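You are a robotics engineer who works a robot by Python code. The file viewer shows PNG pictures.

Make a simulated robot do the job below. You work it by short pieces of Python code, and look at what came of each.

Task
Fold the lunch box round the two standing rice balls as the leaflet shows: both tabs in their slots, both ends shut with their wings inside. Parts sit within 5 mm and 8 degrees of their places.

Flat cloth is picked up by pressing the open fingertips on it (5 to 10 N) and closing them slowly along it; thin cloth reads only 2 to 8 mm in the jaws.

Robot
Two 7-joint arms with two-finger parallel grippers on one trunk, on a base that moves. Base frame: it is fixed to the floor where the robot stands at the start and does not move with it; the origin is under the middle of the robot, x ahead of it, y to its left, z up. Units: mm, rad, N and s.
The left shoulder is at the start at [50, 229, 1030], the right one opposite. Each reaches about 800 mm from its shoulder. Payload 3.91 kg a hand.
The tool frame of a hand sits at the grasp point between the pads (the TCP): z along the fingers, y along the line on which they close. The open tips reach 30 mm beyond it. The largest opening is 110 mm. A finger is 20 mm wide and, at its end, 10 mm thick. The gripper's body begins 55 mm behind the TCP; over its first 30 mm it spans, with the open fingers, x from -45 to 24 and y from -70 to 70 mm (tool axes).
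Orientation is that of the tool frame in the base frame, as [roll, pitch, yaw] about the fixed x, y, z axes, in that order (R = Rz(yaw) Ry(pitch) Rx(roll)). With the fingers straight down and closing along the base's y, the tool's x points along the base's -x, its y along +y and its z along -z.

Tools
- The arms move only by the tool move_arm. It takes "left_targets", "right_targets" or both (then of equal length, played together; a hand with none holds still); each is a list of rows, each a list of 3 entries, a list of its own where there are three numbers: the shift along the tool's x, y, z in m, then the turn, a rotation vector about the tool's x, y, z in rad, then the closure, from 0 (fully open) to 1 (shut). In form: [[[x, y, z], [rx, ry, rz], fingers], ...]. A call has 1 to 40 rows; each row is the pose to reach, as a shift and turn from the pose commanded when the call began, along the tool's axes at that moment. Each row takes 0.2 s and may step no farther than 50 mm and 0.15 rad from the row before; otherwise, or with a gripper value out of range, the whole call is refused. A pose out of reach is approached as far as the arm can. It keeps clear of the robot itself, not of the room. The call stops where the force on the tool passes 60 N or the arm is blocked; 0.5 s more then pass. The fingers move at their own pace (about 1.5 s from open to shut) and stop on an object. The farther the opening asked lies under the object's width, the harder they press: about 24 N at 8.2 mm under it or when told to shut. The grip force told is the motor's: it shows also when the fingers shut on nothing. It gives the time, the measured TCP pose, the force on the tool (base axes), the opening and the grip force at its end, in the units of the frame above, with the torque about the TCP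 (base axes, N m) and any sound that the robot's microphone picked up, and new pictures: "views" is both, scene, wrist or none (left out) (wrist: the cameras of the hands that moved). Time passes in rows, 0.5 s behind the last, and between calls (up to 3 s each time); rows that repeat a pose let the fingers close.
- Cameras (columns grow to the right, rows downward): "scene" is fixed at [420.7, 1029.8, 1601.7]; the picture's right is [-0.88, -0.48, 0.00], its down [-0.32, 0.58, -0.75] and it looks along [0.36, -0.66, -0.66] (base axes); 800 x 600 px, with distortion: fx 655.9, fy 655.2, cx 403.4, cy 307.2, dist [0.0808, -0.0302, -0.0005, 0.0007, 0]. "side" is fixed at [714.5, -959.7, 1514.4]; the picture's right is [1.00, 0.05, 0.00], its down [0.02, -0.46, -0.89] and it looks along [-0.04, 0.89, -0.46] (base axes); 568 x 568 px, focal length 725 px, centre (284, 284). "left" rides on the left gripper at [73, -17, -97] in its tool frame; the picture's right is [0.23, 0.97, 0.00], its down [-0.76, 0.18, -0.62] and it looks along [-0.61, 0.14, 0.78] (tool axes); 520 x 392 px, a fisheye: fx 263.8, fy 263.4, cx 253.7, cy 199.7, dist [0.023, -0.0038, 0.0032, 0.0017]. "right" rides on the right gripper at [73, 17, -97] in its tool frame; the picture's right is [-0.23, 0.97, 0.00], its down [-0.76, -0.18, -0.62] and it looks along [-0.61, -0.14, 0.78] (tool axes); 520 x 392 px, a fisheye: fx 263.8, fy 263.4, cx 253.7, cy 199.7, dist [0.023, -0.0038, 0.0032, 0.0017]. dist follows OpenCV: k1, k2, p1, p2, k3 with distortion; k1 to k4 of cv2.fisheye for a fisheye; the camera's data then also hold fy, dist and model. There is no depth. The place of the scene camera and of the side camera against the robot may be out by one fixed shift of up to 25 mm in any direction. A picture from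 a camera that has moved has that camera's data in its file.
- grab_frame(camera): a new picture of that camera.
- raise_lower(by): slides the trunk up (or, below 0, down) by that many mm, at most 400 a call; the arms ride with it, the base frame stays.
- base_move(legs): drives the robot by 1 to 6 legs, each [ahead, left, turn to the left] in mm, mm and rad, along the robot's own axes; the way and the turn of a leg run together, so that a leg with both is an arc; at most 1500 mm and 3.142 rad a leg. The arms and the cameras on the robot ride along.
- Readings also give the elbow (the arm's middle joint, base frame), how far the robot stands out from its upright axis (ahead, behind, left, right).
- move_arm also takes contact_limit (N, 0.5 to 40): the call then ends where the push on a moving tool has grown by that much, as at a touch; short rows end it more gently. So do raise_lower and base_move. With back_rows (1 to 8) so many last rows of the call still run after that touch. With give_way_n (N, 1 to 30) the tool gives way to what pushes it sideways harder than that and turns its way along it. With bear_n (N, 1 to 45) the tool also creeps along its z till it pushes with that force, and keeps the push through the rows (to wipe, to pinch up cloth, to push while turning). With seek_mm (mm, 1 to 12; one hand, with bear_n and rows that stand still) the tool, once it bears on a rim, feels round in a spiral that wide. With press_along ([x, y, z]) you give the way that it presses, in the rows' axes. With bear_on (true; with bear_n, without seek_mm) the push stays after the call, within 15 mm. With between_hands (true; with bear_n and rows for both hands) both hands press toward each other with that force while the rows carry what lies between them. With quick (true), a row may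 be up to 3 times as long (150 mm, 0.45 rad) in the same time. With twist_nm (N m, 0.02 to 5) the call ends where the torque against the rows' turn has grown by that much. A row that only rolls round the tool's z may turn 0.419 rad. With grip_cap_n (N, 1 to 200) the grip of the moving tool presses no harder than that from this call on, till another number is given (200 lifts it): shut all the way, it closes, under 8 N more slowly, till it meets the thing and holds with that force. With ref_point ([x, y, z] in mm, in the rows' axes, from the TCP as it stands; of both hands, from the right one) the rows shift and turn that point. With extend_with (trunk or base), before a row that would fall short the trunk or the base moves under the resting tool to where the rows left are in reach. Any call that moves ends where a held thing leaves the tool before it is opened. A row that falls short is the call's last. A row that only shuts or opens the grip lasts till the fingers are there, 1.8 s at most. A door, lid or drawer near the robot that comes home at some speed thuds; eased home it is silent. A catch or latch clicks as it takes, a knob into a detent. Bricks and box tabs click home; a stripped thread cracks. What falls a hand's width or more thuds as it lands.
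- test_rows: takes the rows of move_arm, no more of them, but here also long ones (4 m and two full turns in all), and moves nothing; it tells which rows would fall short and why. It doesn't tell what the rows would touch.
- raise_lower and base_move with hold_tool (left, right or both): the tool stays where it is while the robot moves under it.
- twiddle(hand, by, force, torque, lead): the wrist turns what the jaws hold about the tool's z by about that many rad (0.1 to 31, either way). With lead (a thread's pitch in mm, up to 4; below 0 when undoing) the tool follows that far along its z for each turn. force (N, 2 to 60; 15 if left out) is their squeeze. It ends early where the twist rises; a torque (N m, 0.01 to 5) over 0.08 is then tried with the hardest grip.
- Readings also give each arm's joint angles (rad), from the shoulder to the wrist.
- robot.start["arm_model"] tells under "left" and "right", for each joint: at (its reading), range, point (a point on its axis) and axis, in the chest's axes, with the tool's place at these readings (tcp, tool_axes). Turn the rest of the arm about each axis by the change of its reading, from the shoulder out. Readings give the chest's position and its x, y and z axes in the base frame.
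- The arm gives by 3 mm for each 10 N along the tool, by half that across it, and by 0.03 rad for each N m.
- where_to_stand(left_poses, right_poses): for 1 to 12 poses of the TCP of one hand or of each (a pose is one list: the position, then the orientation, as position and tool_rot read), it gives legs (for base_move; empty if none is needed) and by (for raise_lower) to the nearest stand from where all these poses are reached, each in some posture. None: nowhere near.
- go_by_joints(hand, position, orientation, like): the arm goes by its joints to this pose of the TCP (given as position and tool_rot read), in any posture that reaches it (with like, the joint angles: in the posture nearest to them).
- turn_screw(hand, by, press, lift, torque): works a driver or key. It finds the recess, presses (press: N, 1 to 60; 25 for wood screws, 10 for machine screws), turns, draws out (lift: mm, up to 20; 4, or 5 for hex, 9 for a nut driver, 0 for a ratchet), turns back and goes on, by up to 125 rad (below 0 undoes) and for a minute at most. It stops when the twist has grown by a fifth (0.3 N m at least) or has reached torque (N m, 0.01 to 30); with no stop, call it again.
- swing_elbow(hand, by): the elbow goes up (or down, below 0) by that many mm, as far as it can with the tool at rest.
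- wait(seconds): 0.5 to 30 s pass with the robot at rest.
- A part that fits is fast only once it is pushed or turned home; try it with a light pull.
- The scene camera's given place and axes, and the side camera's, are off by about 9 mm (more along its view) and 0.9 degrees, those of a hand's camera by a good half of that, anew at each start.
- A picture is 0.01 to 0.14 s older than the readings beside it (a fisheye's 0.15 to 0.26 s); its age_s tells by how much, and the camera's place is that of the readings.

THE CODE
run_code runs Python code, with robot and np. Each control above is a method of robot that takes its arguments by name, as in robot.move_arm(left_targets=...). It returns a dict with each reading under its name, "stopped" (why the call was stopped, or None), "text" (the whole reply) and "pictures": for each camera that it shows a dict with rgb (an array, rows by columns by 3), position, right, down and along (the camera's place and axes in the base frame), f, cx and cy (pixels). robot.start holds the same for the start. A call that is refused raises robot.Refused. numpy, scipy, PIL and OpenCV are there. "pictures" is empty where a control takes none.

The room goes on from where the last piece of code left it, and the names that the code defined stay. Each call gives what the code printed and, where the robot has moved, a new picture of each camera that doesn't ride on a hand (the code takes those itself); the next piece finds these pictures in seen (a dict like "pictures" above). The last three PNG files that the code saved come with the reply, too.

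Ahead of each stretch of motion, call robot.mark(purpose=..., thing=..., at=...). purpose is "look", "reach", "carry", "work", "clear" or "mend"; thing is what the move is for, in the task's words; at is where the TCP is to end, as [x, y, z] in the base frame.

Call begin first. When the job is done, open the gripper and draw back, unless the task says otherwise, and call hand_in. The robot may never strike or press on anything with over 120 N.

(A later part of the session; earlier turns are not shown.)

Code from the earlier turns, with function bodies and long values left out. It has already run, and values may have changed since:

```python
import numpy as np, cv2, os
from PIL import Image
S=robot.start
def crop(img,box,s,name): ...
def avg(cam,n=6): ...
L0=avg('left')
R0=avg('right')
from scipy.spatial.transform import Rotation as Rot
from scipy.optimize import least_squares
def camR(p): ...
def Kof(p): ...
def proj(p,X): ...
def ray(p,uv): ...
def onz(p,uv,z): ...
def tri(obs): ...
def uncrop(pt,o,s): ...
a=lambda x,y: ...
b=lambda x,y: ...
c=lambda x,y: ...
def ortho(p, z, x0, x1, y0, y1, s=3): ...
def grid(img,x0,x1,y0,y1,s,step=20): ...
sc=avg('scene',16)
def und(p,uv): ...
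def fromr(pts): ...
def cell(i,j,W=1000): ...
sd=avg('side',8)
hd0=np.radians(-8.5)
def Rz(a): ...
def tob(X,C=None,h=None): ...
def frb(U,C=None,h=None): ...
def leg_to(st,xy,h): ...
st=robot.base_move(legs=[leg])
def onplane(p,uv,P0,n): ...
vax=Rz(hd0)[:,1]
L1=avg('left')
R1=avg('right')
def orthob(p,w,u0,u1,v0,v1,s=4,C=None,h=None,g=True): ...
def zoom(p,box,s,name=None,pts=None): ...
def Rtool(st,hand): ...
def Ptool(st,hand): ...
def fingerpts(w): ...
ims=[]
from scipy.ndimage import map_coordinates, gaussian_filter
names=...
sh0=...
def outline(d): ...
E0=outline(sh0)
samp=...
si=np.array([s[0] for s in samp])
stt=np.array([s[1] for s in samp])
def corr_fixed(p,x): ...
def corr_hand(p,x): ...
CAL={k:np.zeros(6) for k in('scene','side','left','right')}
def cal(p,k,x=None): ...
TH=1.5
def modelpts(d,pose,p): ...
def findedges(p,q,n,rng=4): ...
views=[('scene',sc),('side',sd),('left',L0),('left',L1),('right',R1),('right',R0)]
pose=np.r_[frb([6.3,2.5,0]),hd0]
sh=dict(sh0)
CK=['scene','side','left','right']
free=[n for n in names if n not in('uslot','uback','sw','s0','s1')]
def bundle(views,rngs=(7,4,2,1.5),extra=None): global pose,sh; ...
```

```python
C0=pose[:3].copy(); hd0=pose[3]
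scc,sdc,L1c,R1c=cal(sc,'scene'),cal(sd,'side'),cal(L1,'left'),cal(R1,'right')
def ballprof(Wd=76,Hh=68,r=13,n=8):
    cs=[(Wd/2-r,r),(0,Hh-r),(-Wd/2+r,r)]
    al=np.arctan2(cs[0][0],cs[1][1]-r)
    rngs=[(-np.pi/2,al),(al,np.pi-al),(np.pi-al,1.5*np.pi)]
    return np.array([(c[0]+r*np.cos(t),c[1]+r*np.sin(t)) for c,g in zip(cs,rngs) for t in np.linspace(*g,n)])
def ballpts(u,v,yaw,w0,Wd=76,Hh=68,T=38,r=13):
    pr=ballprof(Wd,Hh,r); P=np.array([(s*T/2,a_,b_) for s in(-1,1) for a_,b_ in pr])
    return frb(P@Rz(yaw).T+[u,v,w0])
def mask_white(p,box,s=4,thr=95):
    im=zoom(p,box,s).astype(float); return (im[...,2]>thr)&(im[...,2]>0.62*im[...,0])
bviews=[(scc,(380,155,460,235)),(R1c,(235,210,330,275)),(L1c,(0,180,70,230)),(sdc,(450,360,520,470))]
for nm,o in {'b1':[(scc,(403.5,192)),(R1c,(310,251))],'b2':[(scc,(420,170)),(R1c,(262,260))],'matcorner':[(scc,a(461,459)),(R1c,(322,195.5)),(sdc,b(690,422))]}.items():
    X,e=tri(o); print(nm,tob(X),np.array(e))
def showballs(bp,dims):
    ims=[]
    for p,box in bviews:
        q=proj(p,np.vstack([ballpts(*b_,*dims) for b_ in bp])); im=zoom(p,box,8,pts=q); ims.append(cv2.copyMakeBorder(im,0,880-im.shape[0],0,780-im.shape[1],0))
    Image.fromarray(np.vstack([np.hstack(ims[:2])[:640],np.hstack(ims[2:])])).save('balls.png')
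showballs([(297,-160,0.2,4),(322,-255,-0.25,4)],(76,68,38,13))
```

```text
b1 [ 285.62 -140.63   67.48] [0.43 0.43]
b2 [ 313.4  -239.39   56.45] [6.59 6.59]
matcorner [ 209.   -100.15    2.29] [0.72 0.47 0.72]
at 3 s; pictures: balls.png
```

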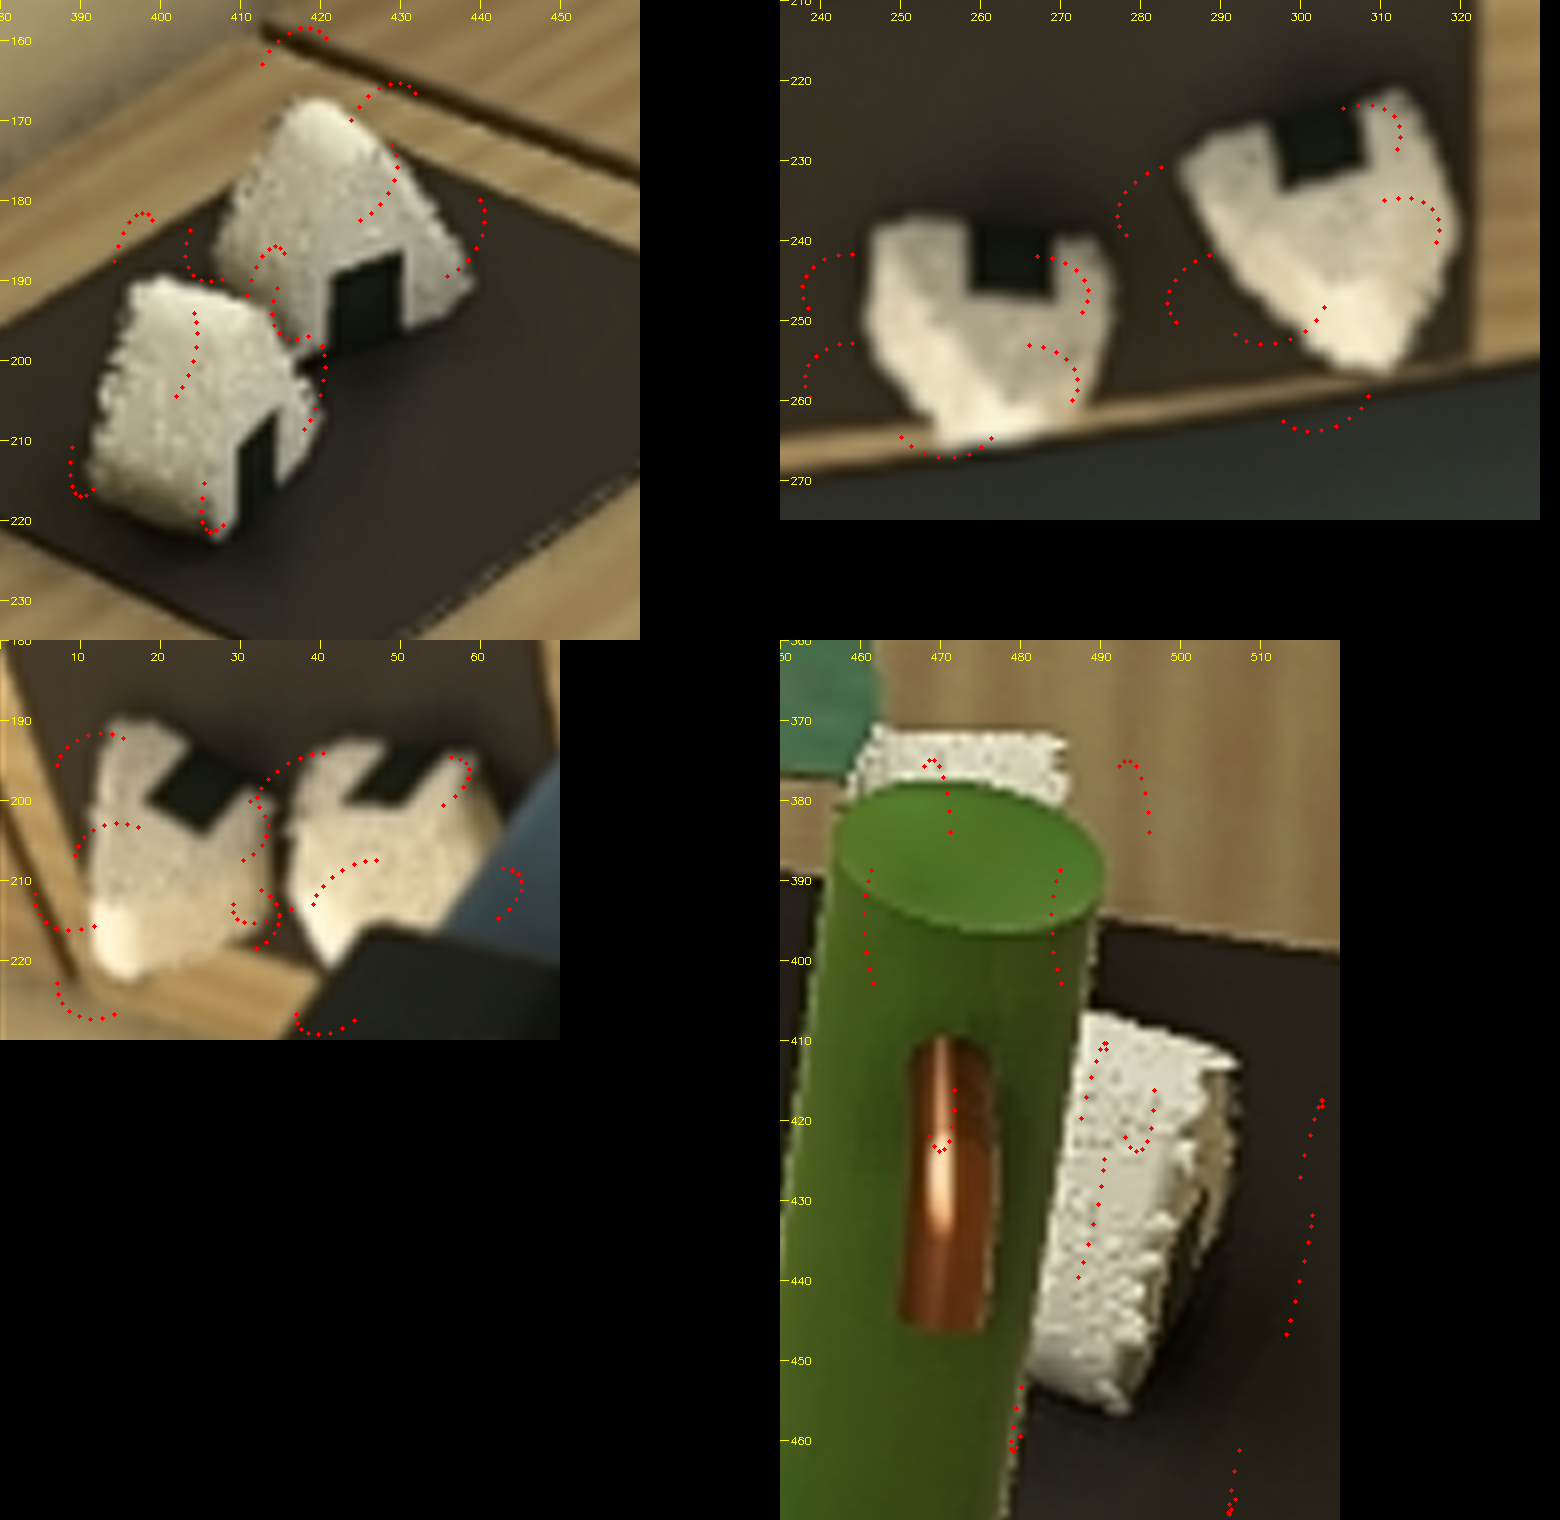

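```python
from scipy.spatial import ConvexHull
def sdist(q,pts):
    h=ConvexHull(q); return (pts@h.equations[:,:2].T+h.equations[:,2]).max(1)
Z=lambda o,off,L: (np.array(L,float)-off)/8+o
sil=[(0,scc,Z((380,155),(0,0),[(135,283),(165,276),(205,286),(122,325),(103,390),(88,465),(97,500),(150,525),(215,540),(236,525),(280,485),(308,455),(325,415),(297,360),(268,310)])),
(1,scc,Z((380,155),(0,0),[(315,97),(345,108),(285,115),(255,155),(228,205),(214,250),(390,150),(430,200),(460,248),(476,285),(448,318),(405,332),(335,352)])),
(0,R1c,Z((235,210),(780,0),[(1178,160),(1200,138),(1265,122),(1360,97),(1395,88),(1420,110),(1445,165),(1460,235),(1440,295),(1410,350),(1388,374),(1345,366),(1290,330),(1240,285),(1205,225)])),
(1,R1c,Z((235,210),(780,0),[(872,228),(900,216),(960,218),(1060,234),(1095,240),(1113,280),(1113,330),(1095,385),(863,320),(878,365),(910,402),(942,443),(1000,445),(1065,425)])),
(0,sdc,Z((450,360),(780,640),[(880,728),(960,731),(1060,736),(1063,790)])),
(1,sdc,Z((450,360),(780,640),[(1090,1012),(1160,1030),(1235,1055),(1238,1150),(1215,1240),(1165,1320),(1128,1405),(1080,1398),(1035,1378)])),
(1,L1c,Z((0,180),(0,640),[(110,724),(150,720),(98,790),(92,880),(95,950),(125,982),(200,958),(265,925),(274,860),(265,805)])),
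(0,L1c,Z((0,180),(0,640),[(320,748),(370,738),(465,750),(292,820),(290,890),(315,945),(495,810)]))]
def resb(x):
    r=[]
    for i,p,pts in sil:
        q=proj(p,ballpts(*x[3*i:3*i+3],x[6],*x[7:11])); r.append(sdist(q,pts))
    r.append([(x[6]-3)/1.0]); return np.concatenate(r)
so=least_squares(resb,[290,-145,0.2,310,-240,-0.25,3,70,64,36,12],loss='soft_l1'); xb=so.x
print(xb,np.degrees(xb[[2,5]]),np.std(so.fun))
showballs([(*xb[:3],xb[6]),(*xb[3:6],xb[6])],xb[7:11])
```

```text
[ 285.8  -145.99    0.1   308.68 -237.03   -0.4     5.98   65.53   60.3    33.21   13.04] [  5.84 -22.64] 1.0515298238360706
at 3 s; pictures: balls.png
```

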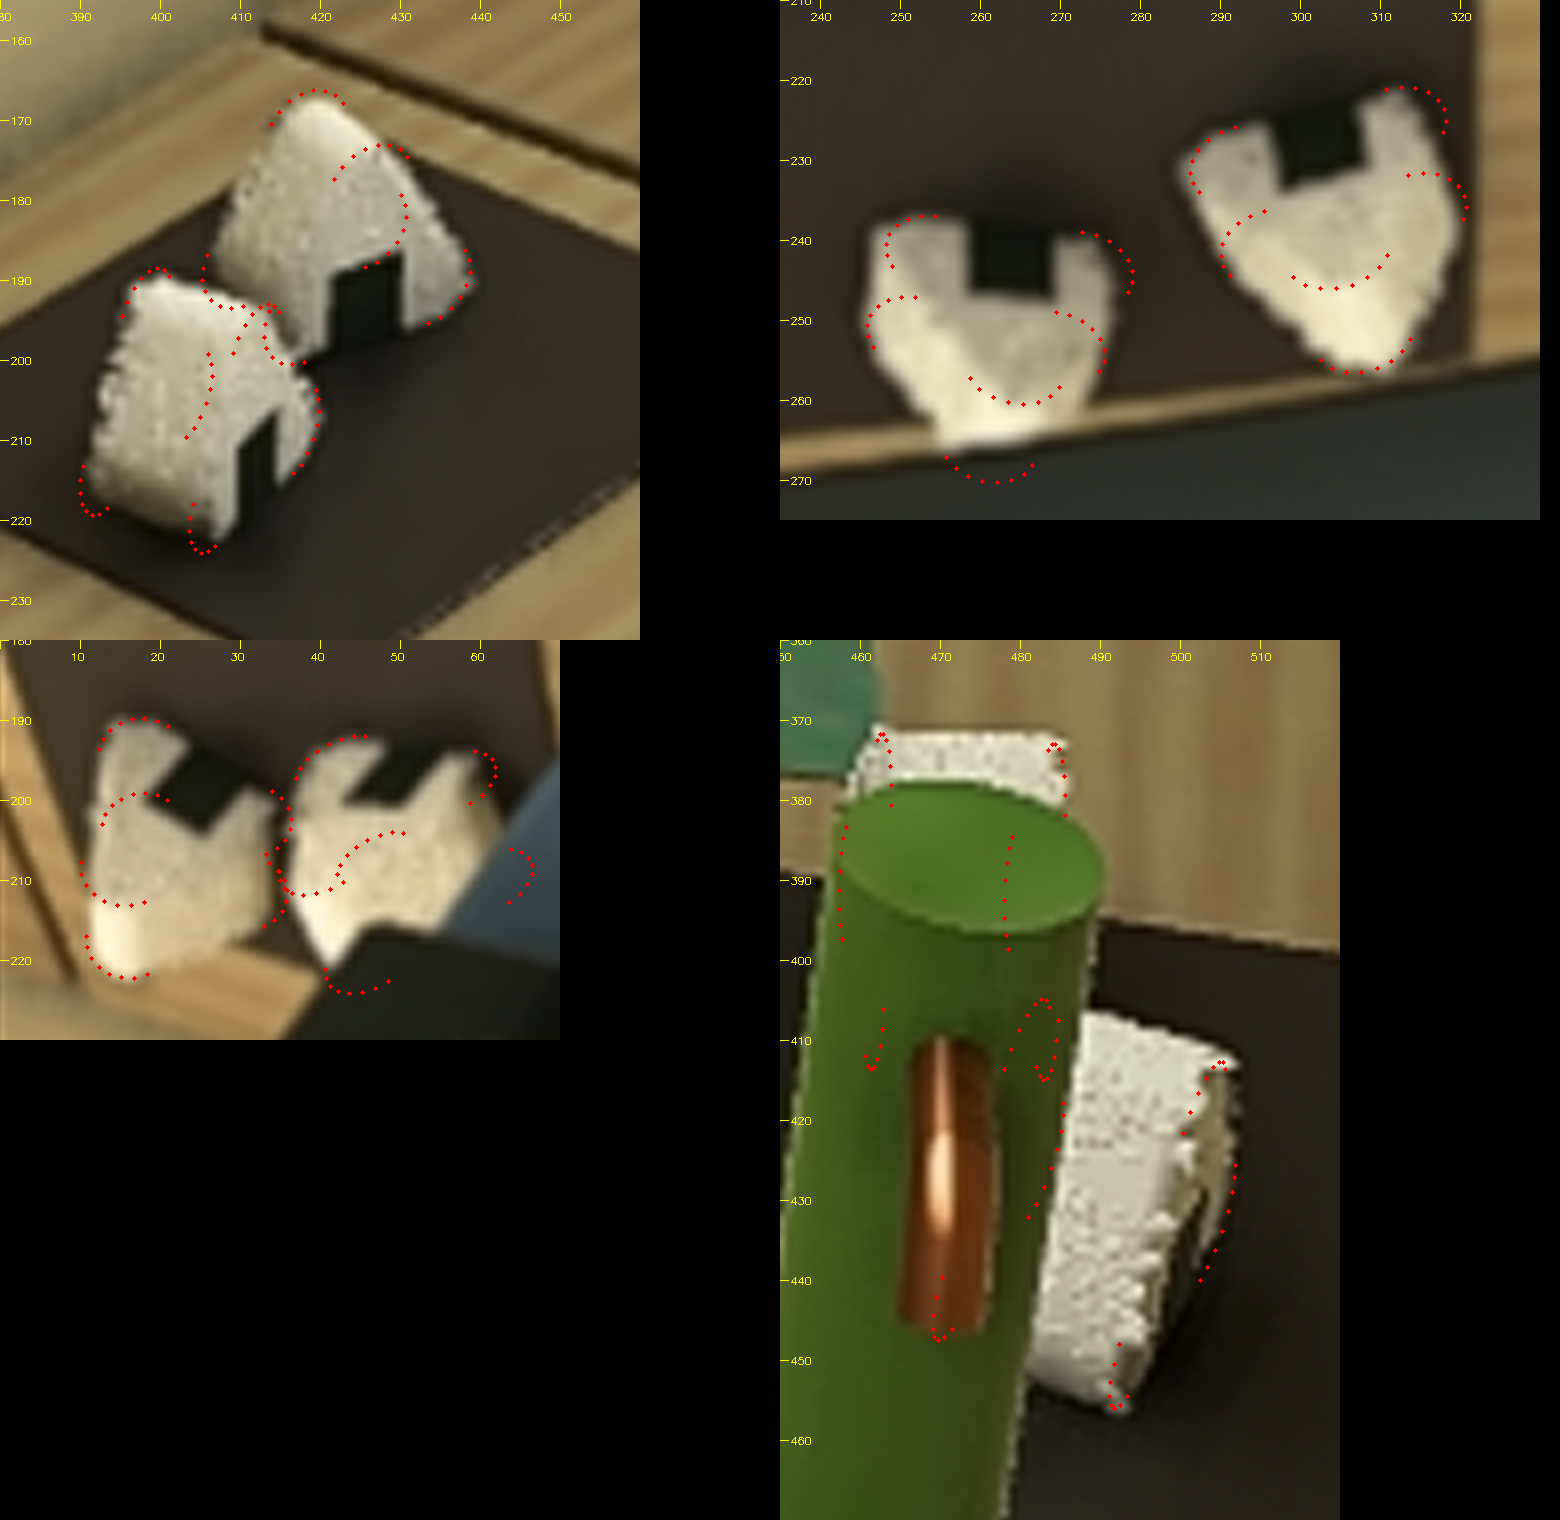

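```python
AM=S['arm_model']
def fk(hand,q,full=False):
    m=AM[hand]; R_=np.eye(3); t=np.zeros(3); pts=[]
    for i in range(7):
        p=np.array(m['point'][i]); pts.append(R_@p+t)
        Ri=Rot.from_rotvec(np.array(m['axis'][i])/np.linalg.norm(m['axis'][i])*(q[i]-m['at'][i])).as_matrix()
        t=t+R_@(p-Ri@p); R_=R_@Ri
    out=(R_@np.array(m['tcp'])+t, R_@np.array(m['tool_axes']).T)
    return out+(np.array(pts),) if full else out
def ik(hand,Pc,Rc,q0,wn=0.5):
    rg=np.array(AM[hand]['range']); q0=np.clip(q0,rg[:,0]+.02,rg[:,1]-.02)
    def r(q):
        p,R_=fk(hand,q); return np.r_[p-Pc,300*Rot.from_matrix(R_@Rc.T).as_rotvec(),wn*(q-q0)]
    so=least_squares(r,q0,bounds=(rg[:,0]+.01,rg[:,1]-.01)); return so.x,np.linalg.norm(so.fun[:6])
RD=np.diag([-1.,1,-1])
def Rdown(yawdeg,tilt=0,side=0):
    # box-frame orientation; yaw 0: camera toward the robot; tilt>0: fingers point away from the camera's side
    return Rz(np.radians(yawdeg))@RD@Rot.from_euler('y',-np.radians(tilt)).as_matrix()@Rot.from_euler('x',np.radians(side)).as_matrix()
print(Rdown(0,20)[:,2])
print('edge',tob(onz(scc,[(657,254),(400,570)],C0[2])))
def chk(hand,seq,ou,ov=0,cz=224,q=None):
    q=np.array(st[hand+'_joint angles']) if q is None else q
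    for nm,U,Rb in seq:
        q,e=ik(hand,np.array(U,float)-[ou,ov,cz],Rb,q); el=fk(hand,q,True)[2][3]+[ou,ov,cz]
        print(f'{nm:8s} err {e:5.1f}',q,'elbow',el.round())
seq=[('mid',(150,-180,200),Rdown(-45)),('b1',(286,-146,62),Rdown(-82)),('mid',(150,-60,120),Rdown(-130)),('p1',(0,22,60),Rdown(-180)),('mid',(150,-100,130),Rdown(-190)),('b2',(309,-237,38),Rdown(-202)),('mid',(150,-120,100),Rdown(-235)),('p2',(0,-22,35),Rdown(-270)),('s1',(150,-72,30),Rdown(-270)),('wing',(0,-115,30),Rdown(-270)),('poke',(-60,-20,60),Rdown(-270))]
for ou in(-335,-315): print(ou); chk('right',seq,ou)
def Wp(U,Rb): return list(map(float,frb(U)))+list(map(float,Rot.from_matrix(Rz(hd0)@Rb).as_euler('xyz')))
print(robot.where_to_stand(right_poses=[Wp(s[1],s[2]) for s in seq])['text'])
```

```text
[ 0.34  0.   -0.94]
edge [[-179.95 -342.76    0.  ]
 [-174.04  467.83    0.  ]]
-335
mid      err   0.0 [ 1.92  0.64 -1.54  1.53 -1.3   1.81 -1.43] elbow [ -41. -399.  313.]
b1       err   0.0 [ 1.66  0.25 -1.68  0.8  -1.45  1.57 -1.16] elbow [  19. -285.  250.]
mid      err   0.0 [ 1.86  0.36 -1.7   1.5  -1.3   1.57  0.24] elbow [   0. -321.  306.]
p1       err   0.0 [ 1.89  0.2  -1.78  1.93 -1.32  1.33  1.67] elbow [   8. -271.  317.]
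mid      err   0.0 [ 1.94  0.46 -1.78  1.55 -1.24  1.54  1.22] elbow [ -17. -350.  322.]
b2       err   0.0 [ 1.66  0.3  -1.85  0.61 -1.31  1.5   0.67] elbow [  16. -303.  245.]
mid      err   0.0 [ 1.95  0.51 -1.89  1.6  -1.24  1.44  1.98] elbow [ -23. -364.  323.]
p2       err   0.0 [ 2.32  0.08 -2.28  2.04 -0.97  0.8   2.99] elbow [ -49. -240.  426.]
s1       err   0.0 [ 2.1   0.2  -2.34  1.56 -0.94  1.02  2.53] elbow [ -13. -277.  367.]
wing     err   0.0 [ 2.38  0.34 -2.46  2.22 -1.1   0.77  2.9 ] elbow [ -70. -320.  429.]
poke     err   0.0 [ 2.56  0.   -2.26  2.22 -0.75  0.67  2.99] elbow [-103. -214.  475.]
-315
mid      err   0.0 [ 1.93  0.68 -1.53  1.62 -1.28  1.81 -1.38] elbow [ -28. -409.  312.]
b1       err   0.0 [ 1.67  0.33 -1.68  0.97 -1.45  1.56 -1.07] elbow [  34. -310.  252.]
mid      err   0.0 [ 1.87  0.39 -1.7   1.59 -1.29  1.56  0.3 ] elbow [  16. -329.  309.]
p1       err   0.0 [ 1.91  0.19 -1.78  1.99 -1.32  1.31  1.73] elbow [  27. -269.  322.]
mid      err   0.0 [ 1.96  0.5  -1.78  1.64 -1.24  1.53  1.28] elbow [  -2. -359.  326.]
b2       err   0.0 [ 1.69  0.41 -1.87  0.83 -1.32  1.47  0.78] elbow [  26. -334.  254.]
mid      err   0.0 [ 1.98  0.54 -1.9   1.69 -1.24  1.43  2.03] elbow [  -9. -372.  327.]
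p2       err   0.0 [ 2.4   0.03 -2.32  2.11 -0.89  0.71  2.99] elbow [ -46. -223.  444.]
s1       err   0.0 [ 2.17  0.18 -2.41  1.65 -0.89  0.94  2.55] elbow [  -3. -271.  386.]
wing     err   0.0 [ 2.47  0.25 -2.52  2.29 -1.02  0.65  2.89] elbow [ -65. -295.  452.]
poke     err   0.0 [ 2.62 -0.04 -2.25  2.27 -0.69  0.62  2.99] elbow [-100. -202.  486.]
legs: [[75.0, 0.0, 0.0], [0.0, 0.0, 0.262]]
by: 0.0
at 3 s; pictures: scene, side
```

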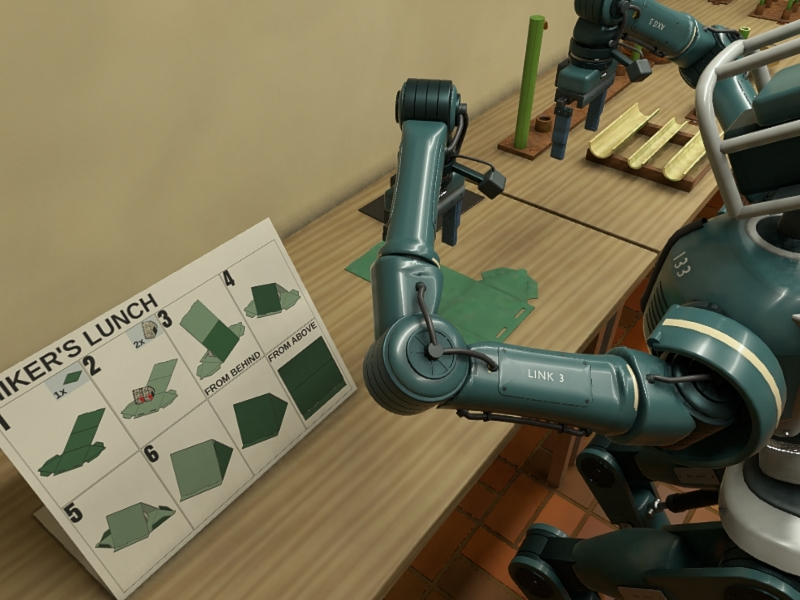

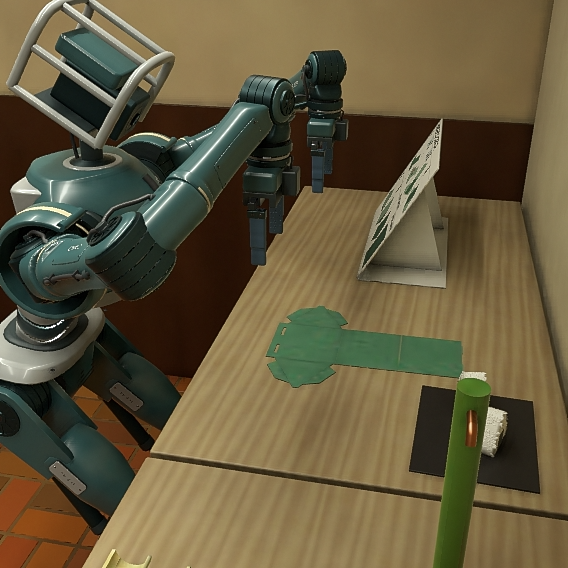

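```python
from scipy.spatial.transform import Slerp
from scipy.ndimage import gaussian_filter1d
CMD={}; WID={'left':110.,'right':110.}
def sync(st,hands=('left','right')):
    for h in hands: CMD[h]=(Ptool(st,h),Rtool(st,h))
def WB(U,Rb): return frb(U),Rz(hd0)@Rb
def dense(hand,keys,vmax,wmax):
    # keys: (P,R,width[,speed factor]) in the base frame
    Ps=[CMD[hand][0]];Rs=[CMD[hand][1]];Ws=[WID[hand]];T=[0.]
    for k in keys:
        f=k[3] if len(k)>3 else 1.
        d=np.linalg.norm(k[0]-Ps[-1]); an=Rot.from_matrix(Rs[-1].T@k[1]).magnitude()
        T.append(T[-1]+max(d/(vmax*f),an/wmax,abs(k[2]-Ws[-1])/16,0.05)); Ps.append(np.array(k[0],float));Rs.append(k[1]);Ws.append(k[2])
    return np.array(T),np.array(Ps),Rs,np.array(Ws,float)
def sample(T,Ps,Rs,Ws,n=None,sm=0.7):
    pad=2.2*sm; n=n or int(np.ceil(T[-1]+2*pad-0.5)); Tt=T*((n-2*pad+0.5)/T[-1]) if n-2*pad+0.5>0.2 else T*0.2/T[-1]
    tt=np.arange(0,n+1e-6,0.05); tc=np.clip(tt-pad+0.5,0,Tt[-1])
    P=np.stack([np.interp(tc,Tt,Ps[:,i]) for i in range(3)],1); W=np.interp(tc,Tt,Ws)
    Q=Slerp(Tt,Rot.from_matrix(np.array(Rs)))(tc).as_quat()
    for i in range(1,len(Q)):
        if Q[i]@Q[i-1]<0: Q[i]*=-1
    g=lambda A: gaussian_filter1d(A,sm/0.05,axis=0,mode='nearest')
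    P,Q=g(P),g(Q); out=[(P[20*i],Rot.from_quat(Q[20*i]).as_matrix(),W[20*i]) for i in range(1,n+1)]
    out[-1]=(Ps[-1],Rs[-1],Ws[-1]); return out
def torows(hand,poses):
    P0,R0_=CMD[hand]; rows=[]; prev=np.zeros(3)
    for P,R_,w in poses:
        rv=Rot.from_matrix(R0_.T@R_).as_rotvec(); n=np.linalg.norm(rv)
        if n>1e-6:
            alt=rv*(1-2*np.pi/n)
            if np.linalg.norm(alt-prev)<np.linalg.norm(rv-prev): rv=alt
        prev=rv; rows.append([[float(x) for x in R0_.T@(P-P0)/1000],[float(x) for x in rv],float(np.clip(1-w/110,0,1))])
    return rows
def plan(vmax=38,wmax=0.135,sm=0.7,**hk):
    D={h:dense(h,k,vmax,wmax) for h,k in hk.items()}
    n=max(int(np.ceil(d[0][-1]+4.4*sm-0.5)) for d in D.values())
    return {h:sample(*d,n=n,sm=sm) for h,d in D.items()}
def brief(st,hands):
    s=f"t={st['time_s']} stopped={st['stopped']}"
    for h in hands:
        Rb=Rz(hd0).T@Rtool(st,h); er=Rot.from_matrix(CMD[h][1].T@Rtool(st,h)).as_rotvec()
        s+=f"\n {h}: box {tob(Ptool(st,h))} err {(Ptool(st,h)-CMD[h][0])@Rz(hd0)} rot {np.degrees(er)} F {np.array(st[h+'_ft_force'])@Rz(hd0)} w {st[h+'_width']} g {st[h+'_grip_force']} q {np.array(st[h+'_joint angles'])}"
    known=('time_s','left_','right_','trunk','robot x','stands','chest')
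    s+=''.join('\n # '+l for l in st['text'].split('\n') if not l.startswith(known) or 'mean' in l)
    print(s)
def play(pl,hold=0,**kw):
    global st
    pl={h:list(v)+[v[-1]]*hold for h,v in pl.items()}
    n=len(next(iter(pl.values()))); nc=int(np.ceil(n/40)); m=int(np.ceil(n/nc))
    for i in range(0,n,m):
        st=robot.move_arm(**{h+'_targets':torows(h,v[i:i+m]) for h,v in pl.items()},**kw)
        for h,v in pl.items(): CMD[h]=v[i:i+m][-1][:2]; WID[h]=v[i:i+m][-1][2]
        if st['stopped']: brief(st,pl.keys()); sync(st,pl.keys()); return st
    brief(st,pl.keys()); return st
def test(pl):
    n=len(next(iter(pl.values()))); idx=np.unique(np.linspace(0,n-1,min(n,40)).round().astype(int))
    print(n,'rows:',robot.test_rows(**{h+'_targets':torows(h,[v[i] for i in idx]) for h,v in pl.items()})['text'])
def mark(purpose,thing,P): robot.mark(purpose=purpose,thing=thing,at=[float(round(x,1)) for x in P])
print(tob(st['robot x, y, heading'][:2]+[0]))
leg=leg_to(st,frb([-355,0,0]),hd0); print(leg)
mark('reach','rice balls (last bit of the drive to the table)',Ptool(st,'right')+Rz(hd0)[:,0]*leg[0])
st=robot.base_move(legs=[leg]); sync(st); print(st['text'])
```

```text
[-420.6    -5.15 -805.59]
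[65.60427054220592, 5.036274284317052, -0.003315787421702049]
time_s: 4.2
left_position: [791.2, 386.5, 1071.8]
left_tool_rot: [3.141, 0.0, 2.986]
left_ft_force: [0.8, 0.3, -0.7]
left_torque: [-0.04, 0.02, 0.04]
left_width: 109.7
left_grip_force: 0.2
left_joint angles: [1.995, 0.81, -1.363, 1.737, -1.162, 2.011, -2.089]
left_elbow: [681.0, 628.4, 1126.8]
right_position: [706.5, 7.2, 1097.0]
right_tool_rot: [-3.141, 0.001, 2.985]
right_ft_force: [-0.6, -0.6, -0.1]
right_torque: [-0.03, 0.02, -0.02]
right_width: 110.0
right_grip_force: 0.1
right_joint angles: [2.054, 0.7, -1.339, 1.747, -1.066, 2.011, -1.934]
right_elbow: [559.0, -216.9, 1152.4]
trunk travel left (down, up): [-250.0, 253.0]
robot x, y, heading: [354.0, 233.9, -0.16]
stands out: [452.0, 295.0, 507.0, 481.0]
chest position: [356.8, 234.9, 1030.5]
chest axes: [[0.988, -0.1546, -0.0004], [0.1546, 0.988, 0.0], [0.0004, 0.0, 1.0]]
at 4 s; pictures: scene, side
```

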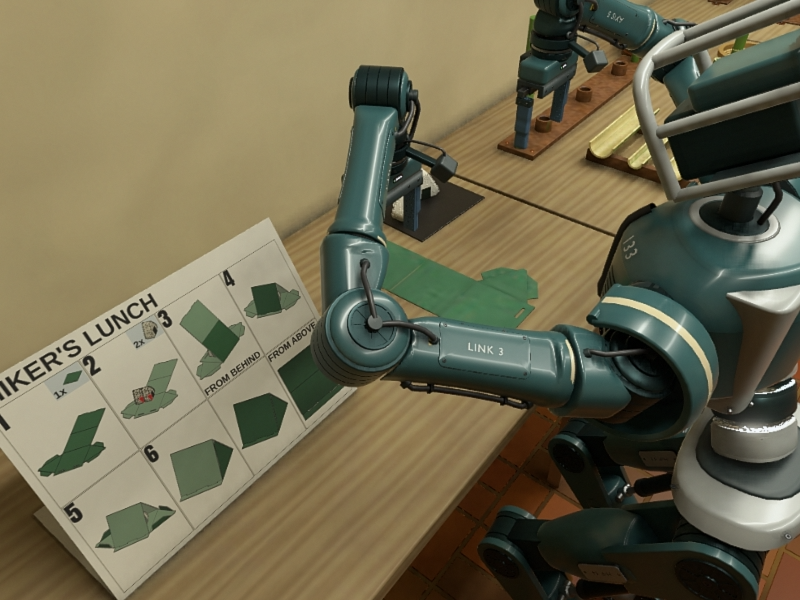

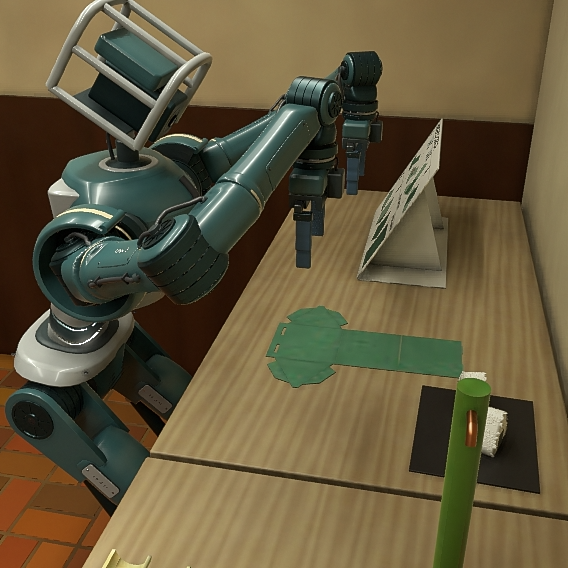

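```python
L2=avg('left',4); R2=avg('right',4); views+= [('left',L2),('right',R2)]
def grasp(u,v,w,yaw,back=0,tilt=15):
    Rb=Rdown(yaw,tilt); return WB(np.array([u,v,w])-(24+back)*Rb[:,2],Rb)
keys=[(*grasp(286,-146,16,6,80),78),(*grasp(286,-146,16,6),78),(*grasp(270,-140,70,0),60),(*grasp(0,-22,50,-90),60),(*grasp(0,-22,14,-90),60),(*grasp(0,-22,14,-90,70),78),(*grasp(309,-237,16,-22,80),78),(*grasp(309,-237,16,-22),78),(*grasp(290,-220,70,-25),60),(*grasp(0,22,90,-90),60),(*grasp(0,22,14,-90),60)]
test(plan(right=keys))
```

```text
54 rows: every row is in reach
at 4 s; pictures: scene, side
```

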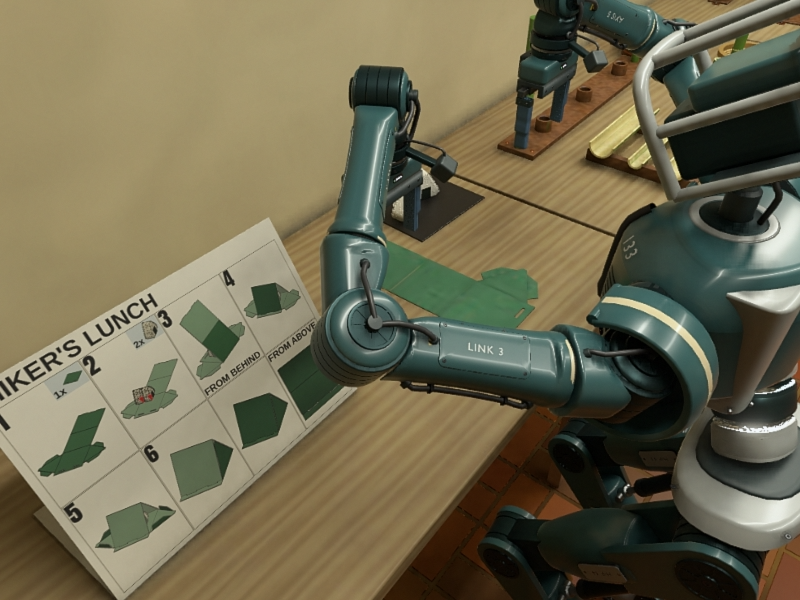

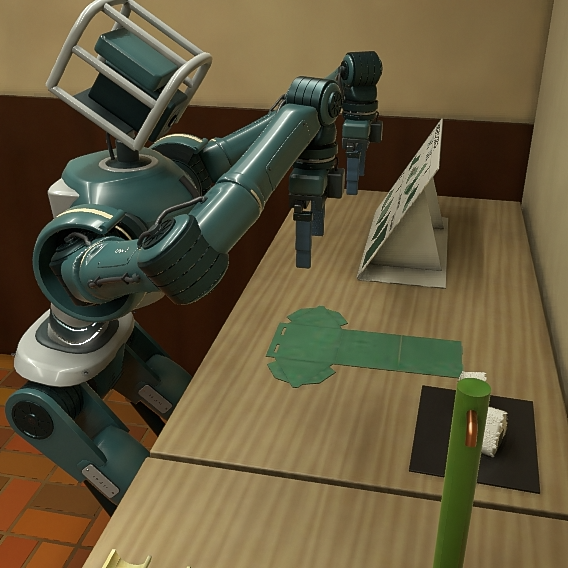

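```python
g=grasp(286,-146,16,6,65)
mark('reach','first rice ball',grasp(286,-146,16,6)[0])
play(plan(right=[(*grasp(286,-146,16,6,120),84),(*g,80)]))
R3=avg('right',4); R3c=cal(R3,'right')
q=proj(R3c,np.vstack([ballpts(*xb[:3],*xb[6:]),ballpts(*xb[3:6],*xb[6:])]))
zoom(R3c,(0,0,520,300),3,'h.png',pts=q)
```

```text
t=6.6 stopped=None
 right: box [ 263.83 -148.24  101.01] err [ 0.73  0.17 -0.95] rot [-0.31  0.45 -0.17] F [-0.35 -0.36 -0.2 ] w 79.7 g 0.0 q [ 1.77  0.43 -1.72  1.18 -1.53  1.37 -2.5 ]
 # right joints allow a turn about the tool's z of: [5.411, -0.524]
at 7 s; pictures: scene, side, h.png
```

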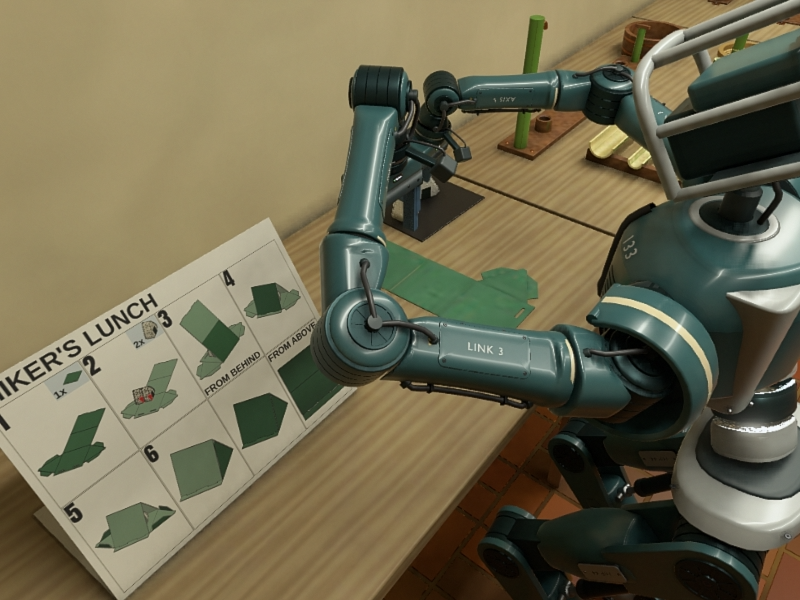

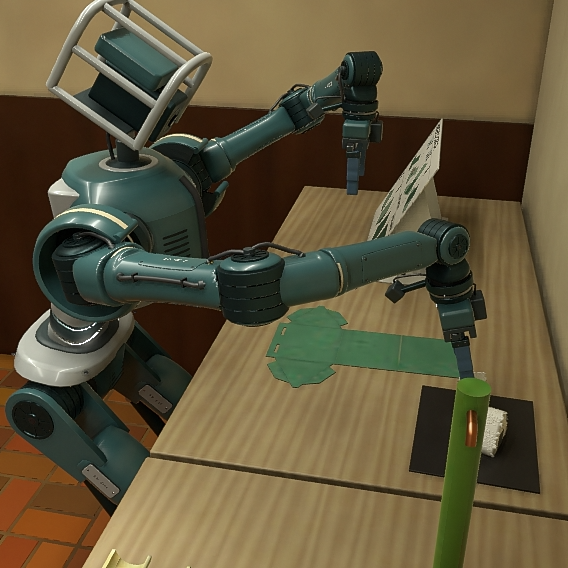

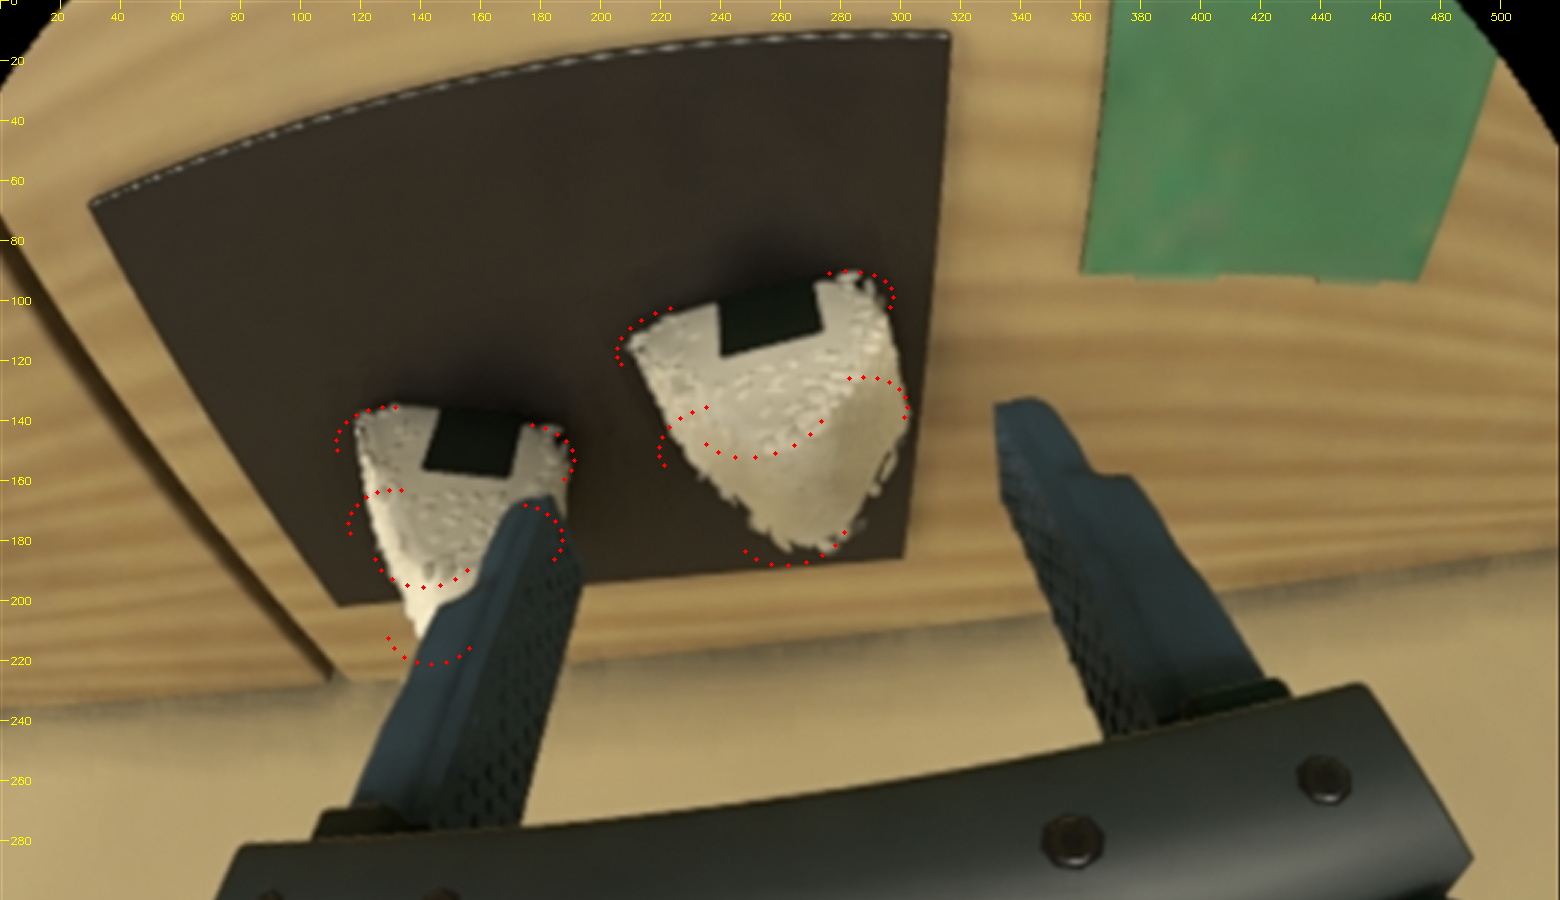

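```python
views.append(('right',R3)); oldC,oldh=C0.copy(),hd0
bundle(views,(3,1.5))
C0=pose[:3].copy(); hd0=pose[3]
scc,sdc,L1c,R1c,R2c,R3c=cal(sc,'scene'),cal(sd,'side'),cal(L1,'left'),cal(R1,'right'),cal(R2,'right'),cal(R3,'right')
for nm,o in {'matcorner':[(scc,a(461,459)),(R1c,(322,195.5)),(sdc,b(690,422)),(R3c,(316.5,12.5))],'mat2':[(scc,a(142,300)),(sdc,b(1131,486)),(R3c,(301,186))],'mat3':[(scc,a(775,238)),(sdc,b(637,766)),(R3c,(30,68.5))],
 'n1a':[(R3c,(240,119)),(R1c,(297.7,234.2)),(scc,(414.8,206.2))],'n1b':[(R3c,(274.5,110)),(R1c,(308.7,231)),(scc,(410,212))],
 'n2a':[(R3c,(141,156.3)),(R1c,(258.6,246.4)),(scc,(430.3,186.2))],'n2b':[(R3c,(170.3,159.3)),(R1c,(269.6,247.6)),(scc,(421.3,189.4))]}.items():
    X,e=tri(o); print(nm,tob(X),np.array(e))
def planeview(p,O,ex,ey,xr,yr,s=8):
    xs=xr[0]+np.arange(int((xr[1]-xr[0])*s))/s; ys=yr[1]-np.arange(int((yr[1]-yr[0])*s))/s
    X,Y=np.meshgrid(xs,ys); Pp=np.array(O)+X.reshape(-1,1)*np.array(ex)+Y.reshape(-1,1)*np.array(ey)
    uv=proj(p,frb(Pp)).astype(np.float32); im=cv2.remap(p['rgb'],uv[:,0].reshape(X.shape),uv[:,1].reshape(X.shape),cv2.INTER_CUBIC)
    for x in np.arange(np.ceil(xr[0]/10)*10,xr[1],10):
        k=int((x-xr[0])*s); cv2.line(im,(k,0),(k,8),(255,255,0),1); cv2.putText(im,str(int(x)),(k-10,20),0,0.4,(255,255,0),1)
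    for y in np.arange(np.ceil(yr[0]/10)*10,yr[1],10):
        k=int((yr[1]-y)*s); cv2.line(im,(0,k),(8,k),(255,255,0),1); cv2.putText(im,str(int(y)),(10,k+4),0,0.4,(255,255,0),1)
    return im
def face(p,u,v,yaw):
    Rr=Rz(np.radians(yaw)); return planeview(p,np.array([u,v,0])-17*Rr[:,0],-Rr[:,1],[0,0,1],(-45,45),(-10,75),6)
Image.fromarray(np.vstack([np.hstack([face(p,286,-146,6) for p in (R3c,R2c,scc)]),np.hstack([face(p,309,-237,-22) for p in (R3c,R2c,scc)])])).save('h.png')
```

```text
3 [198, 178, 97, 152, 173, 33, 110, 141, 51] 0.43643926190203114
1.5 [200, 191, 113, 155, 173, 47, 112, 144, 51] 0.421336008486211
pose [705.89 178.86 800.62] -8.614106435535046 sd [1.38 2.18 1.85]
{'hw': 62.4, 'uslot': -53.5, 'ulip': -70.5, 'uback': 53.5, 'ufar': 278.2, 'tb': 45.6, 'vtip': 147.1, 'tt': 13.4, 'w1v': 87.8, 'w1u': 61.6, 'w2v': 87.8, 'w2u': 61.6, 'w3v': 125.9, 'w3u': 39.7, 'w4v': 138.6, 'w4u': 4.2, 'sw': 3.0, 's0': 16.0, 's1': 46.5}
scene [-15.24 -15.33 -10.32] [ 0.39 -0.07  0.26]
side [  1.22 -20.24  -4.31] [ 0.3  -0.12  0.13]
left [ 1.88 -3.2  -0.76] [-0.15 -0.19  0.35]
right [-2.42  0.09 -0.57] [0.1  0.13 0.43]
matcorner [ 211.22 -100.89    2.47] [1.45 1.19 0.62 1.31]
mat2 [ 388.91 -110.27    2.71] [0.85 0.69 0.19]
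mat3 [ 199.29 -319.42    1.04] [1.6  0.66 1.15]
n1a [ 273.05 -159.69   31.92] [0.77 1.48 1.43]
n1b [ 268.52 -136.51   32.19] [1.48 2.12 2.  ]
n2a [ 293.4  -243.52   30.8 ] [1.13 0.87 0.94]
n2b [ 301.74 -221.36   30.83] [1.69 1.5  1.21]
at 7 s; pictures: h.png
```

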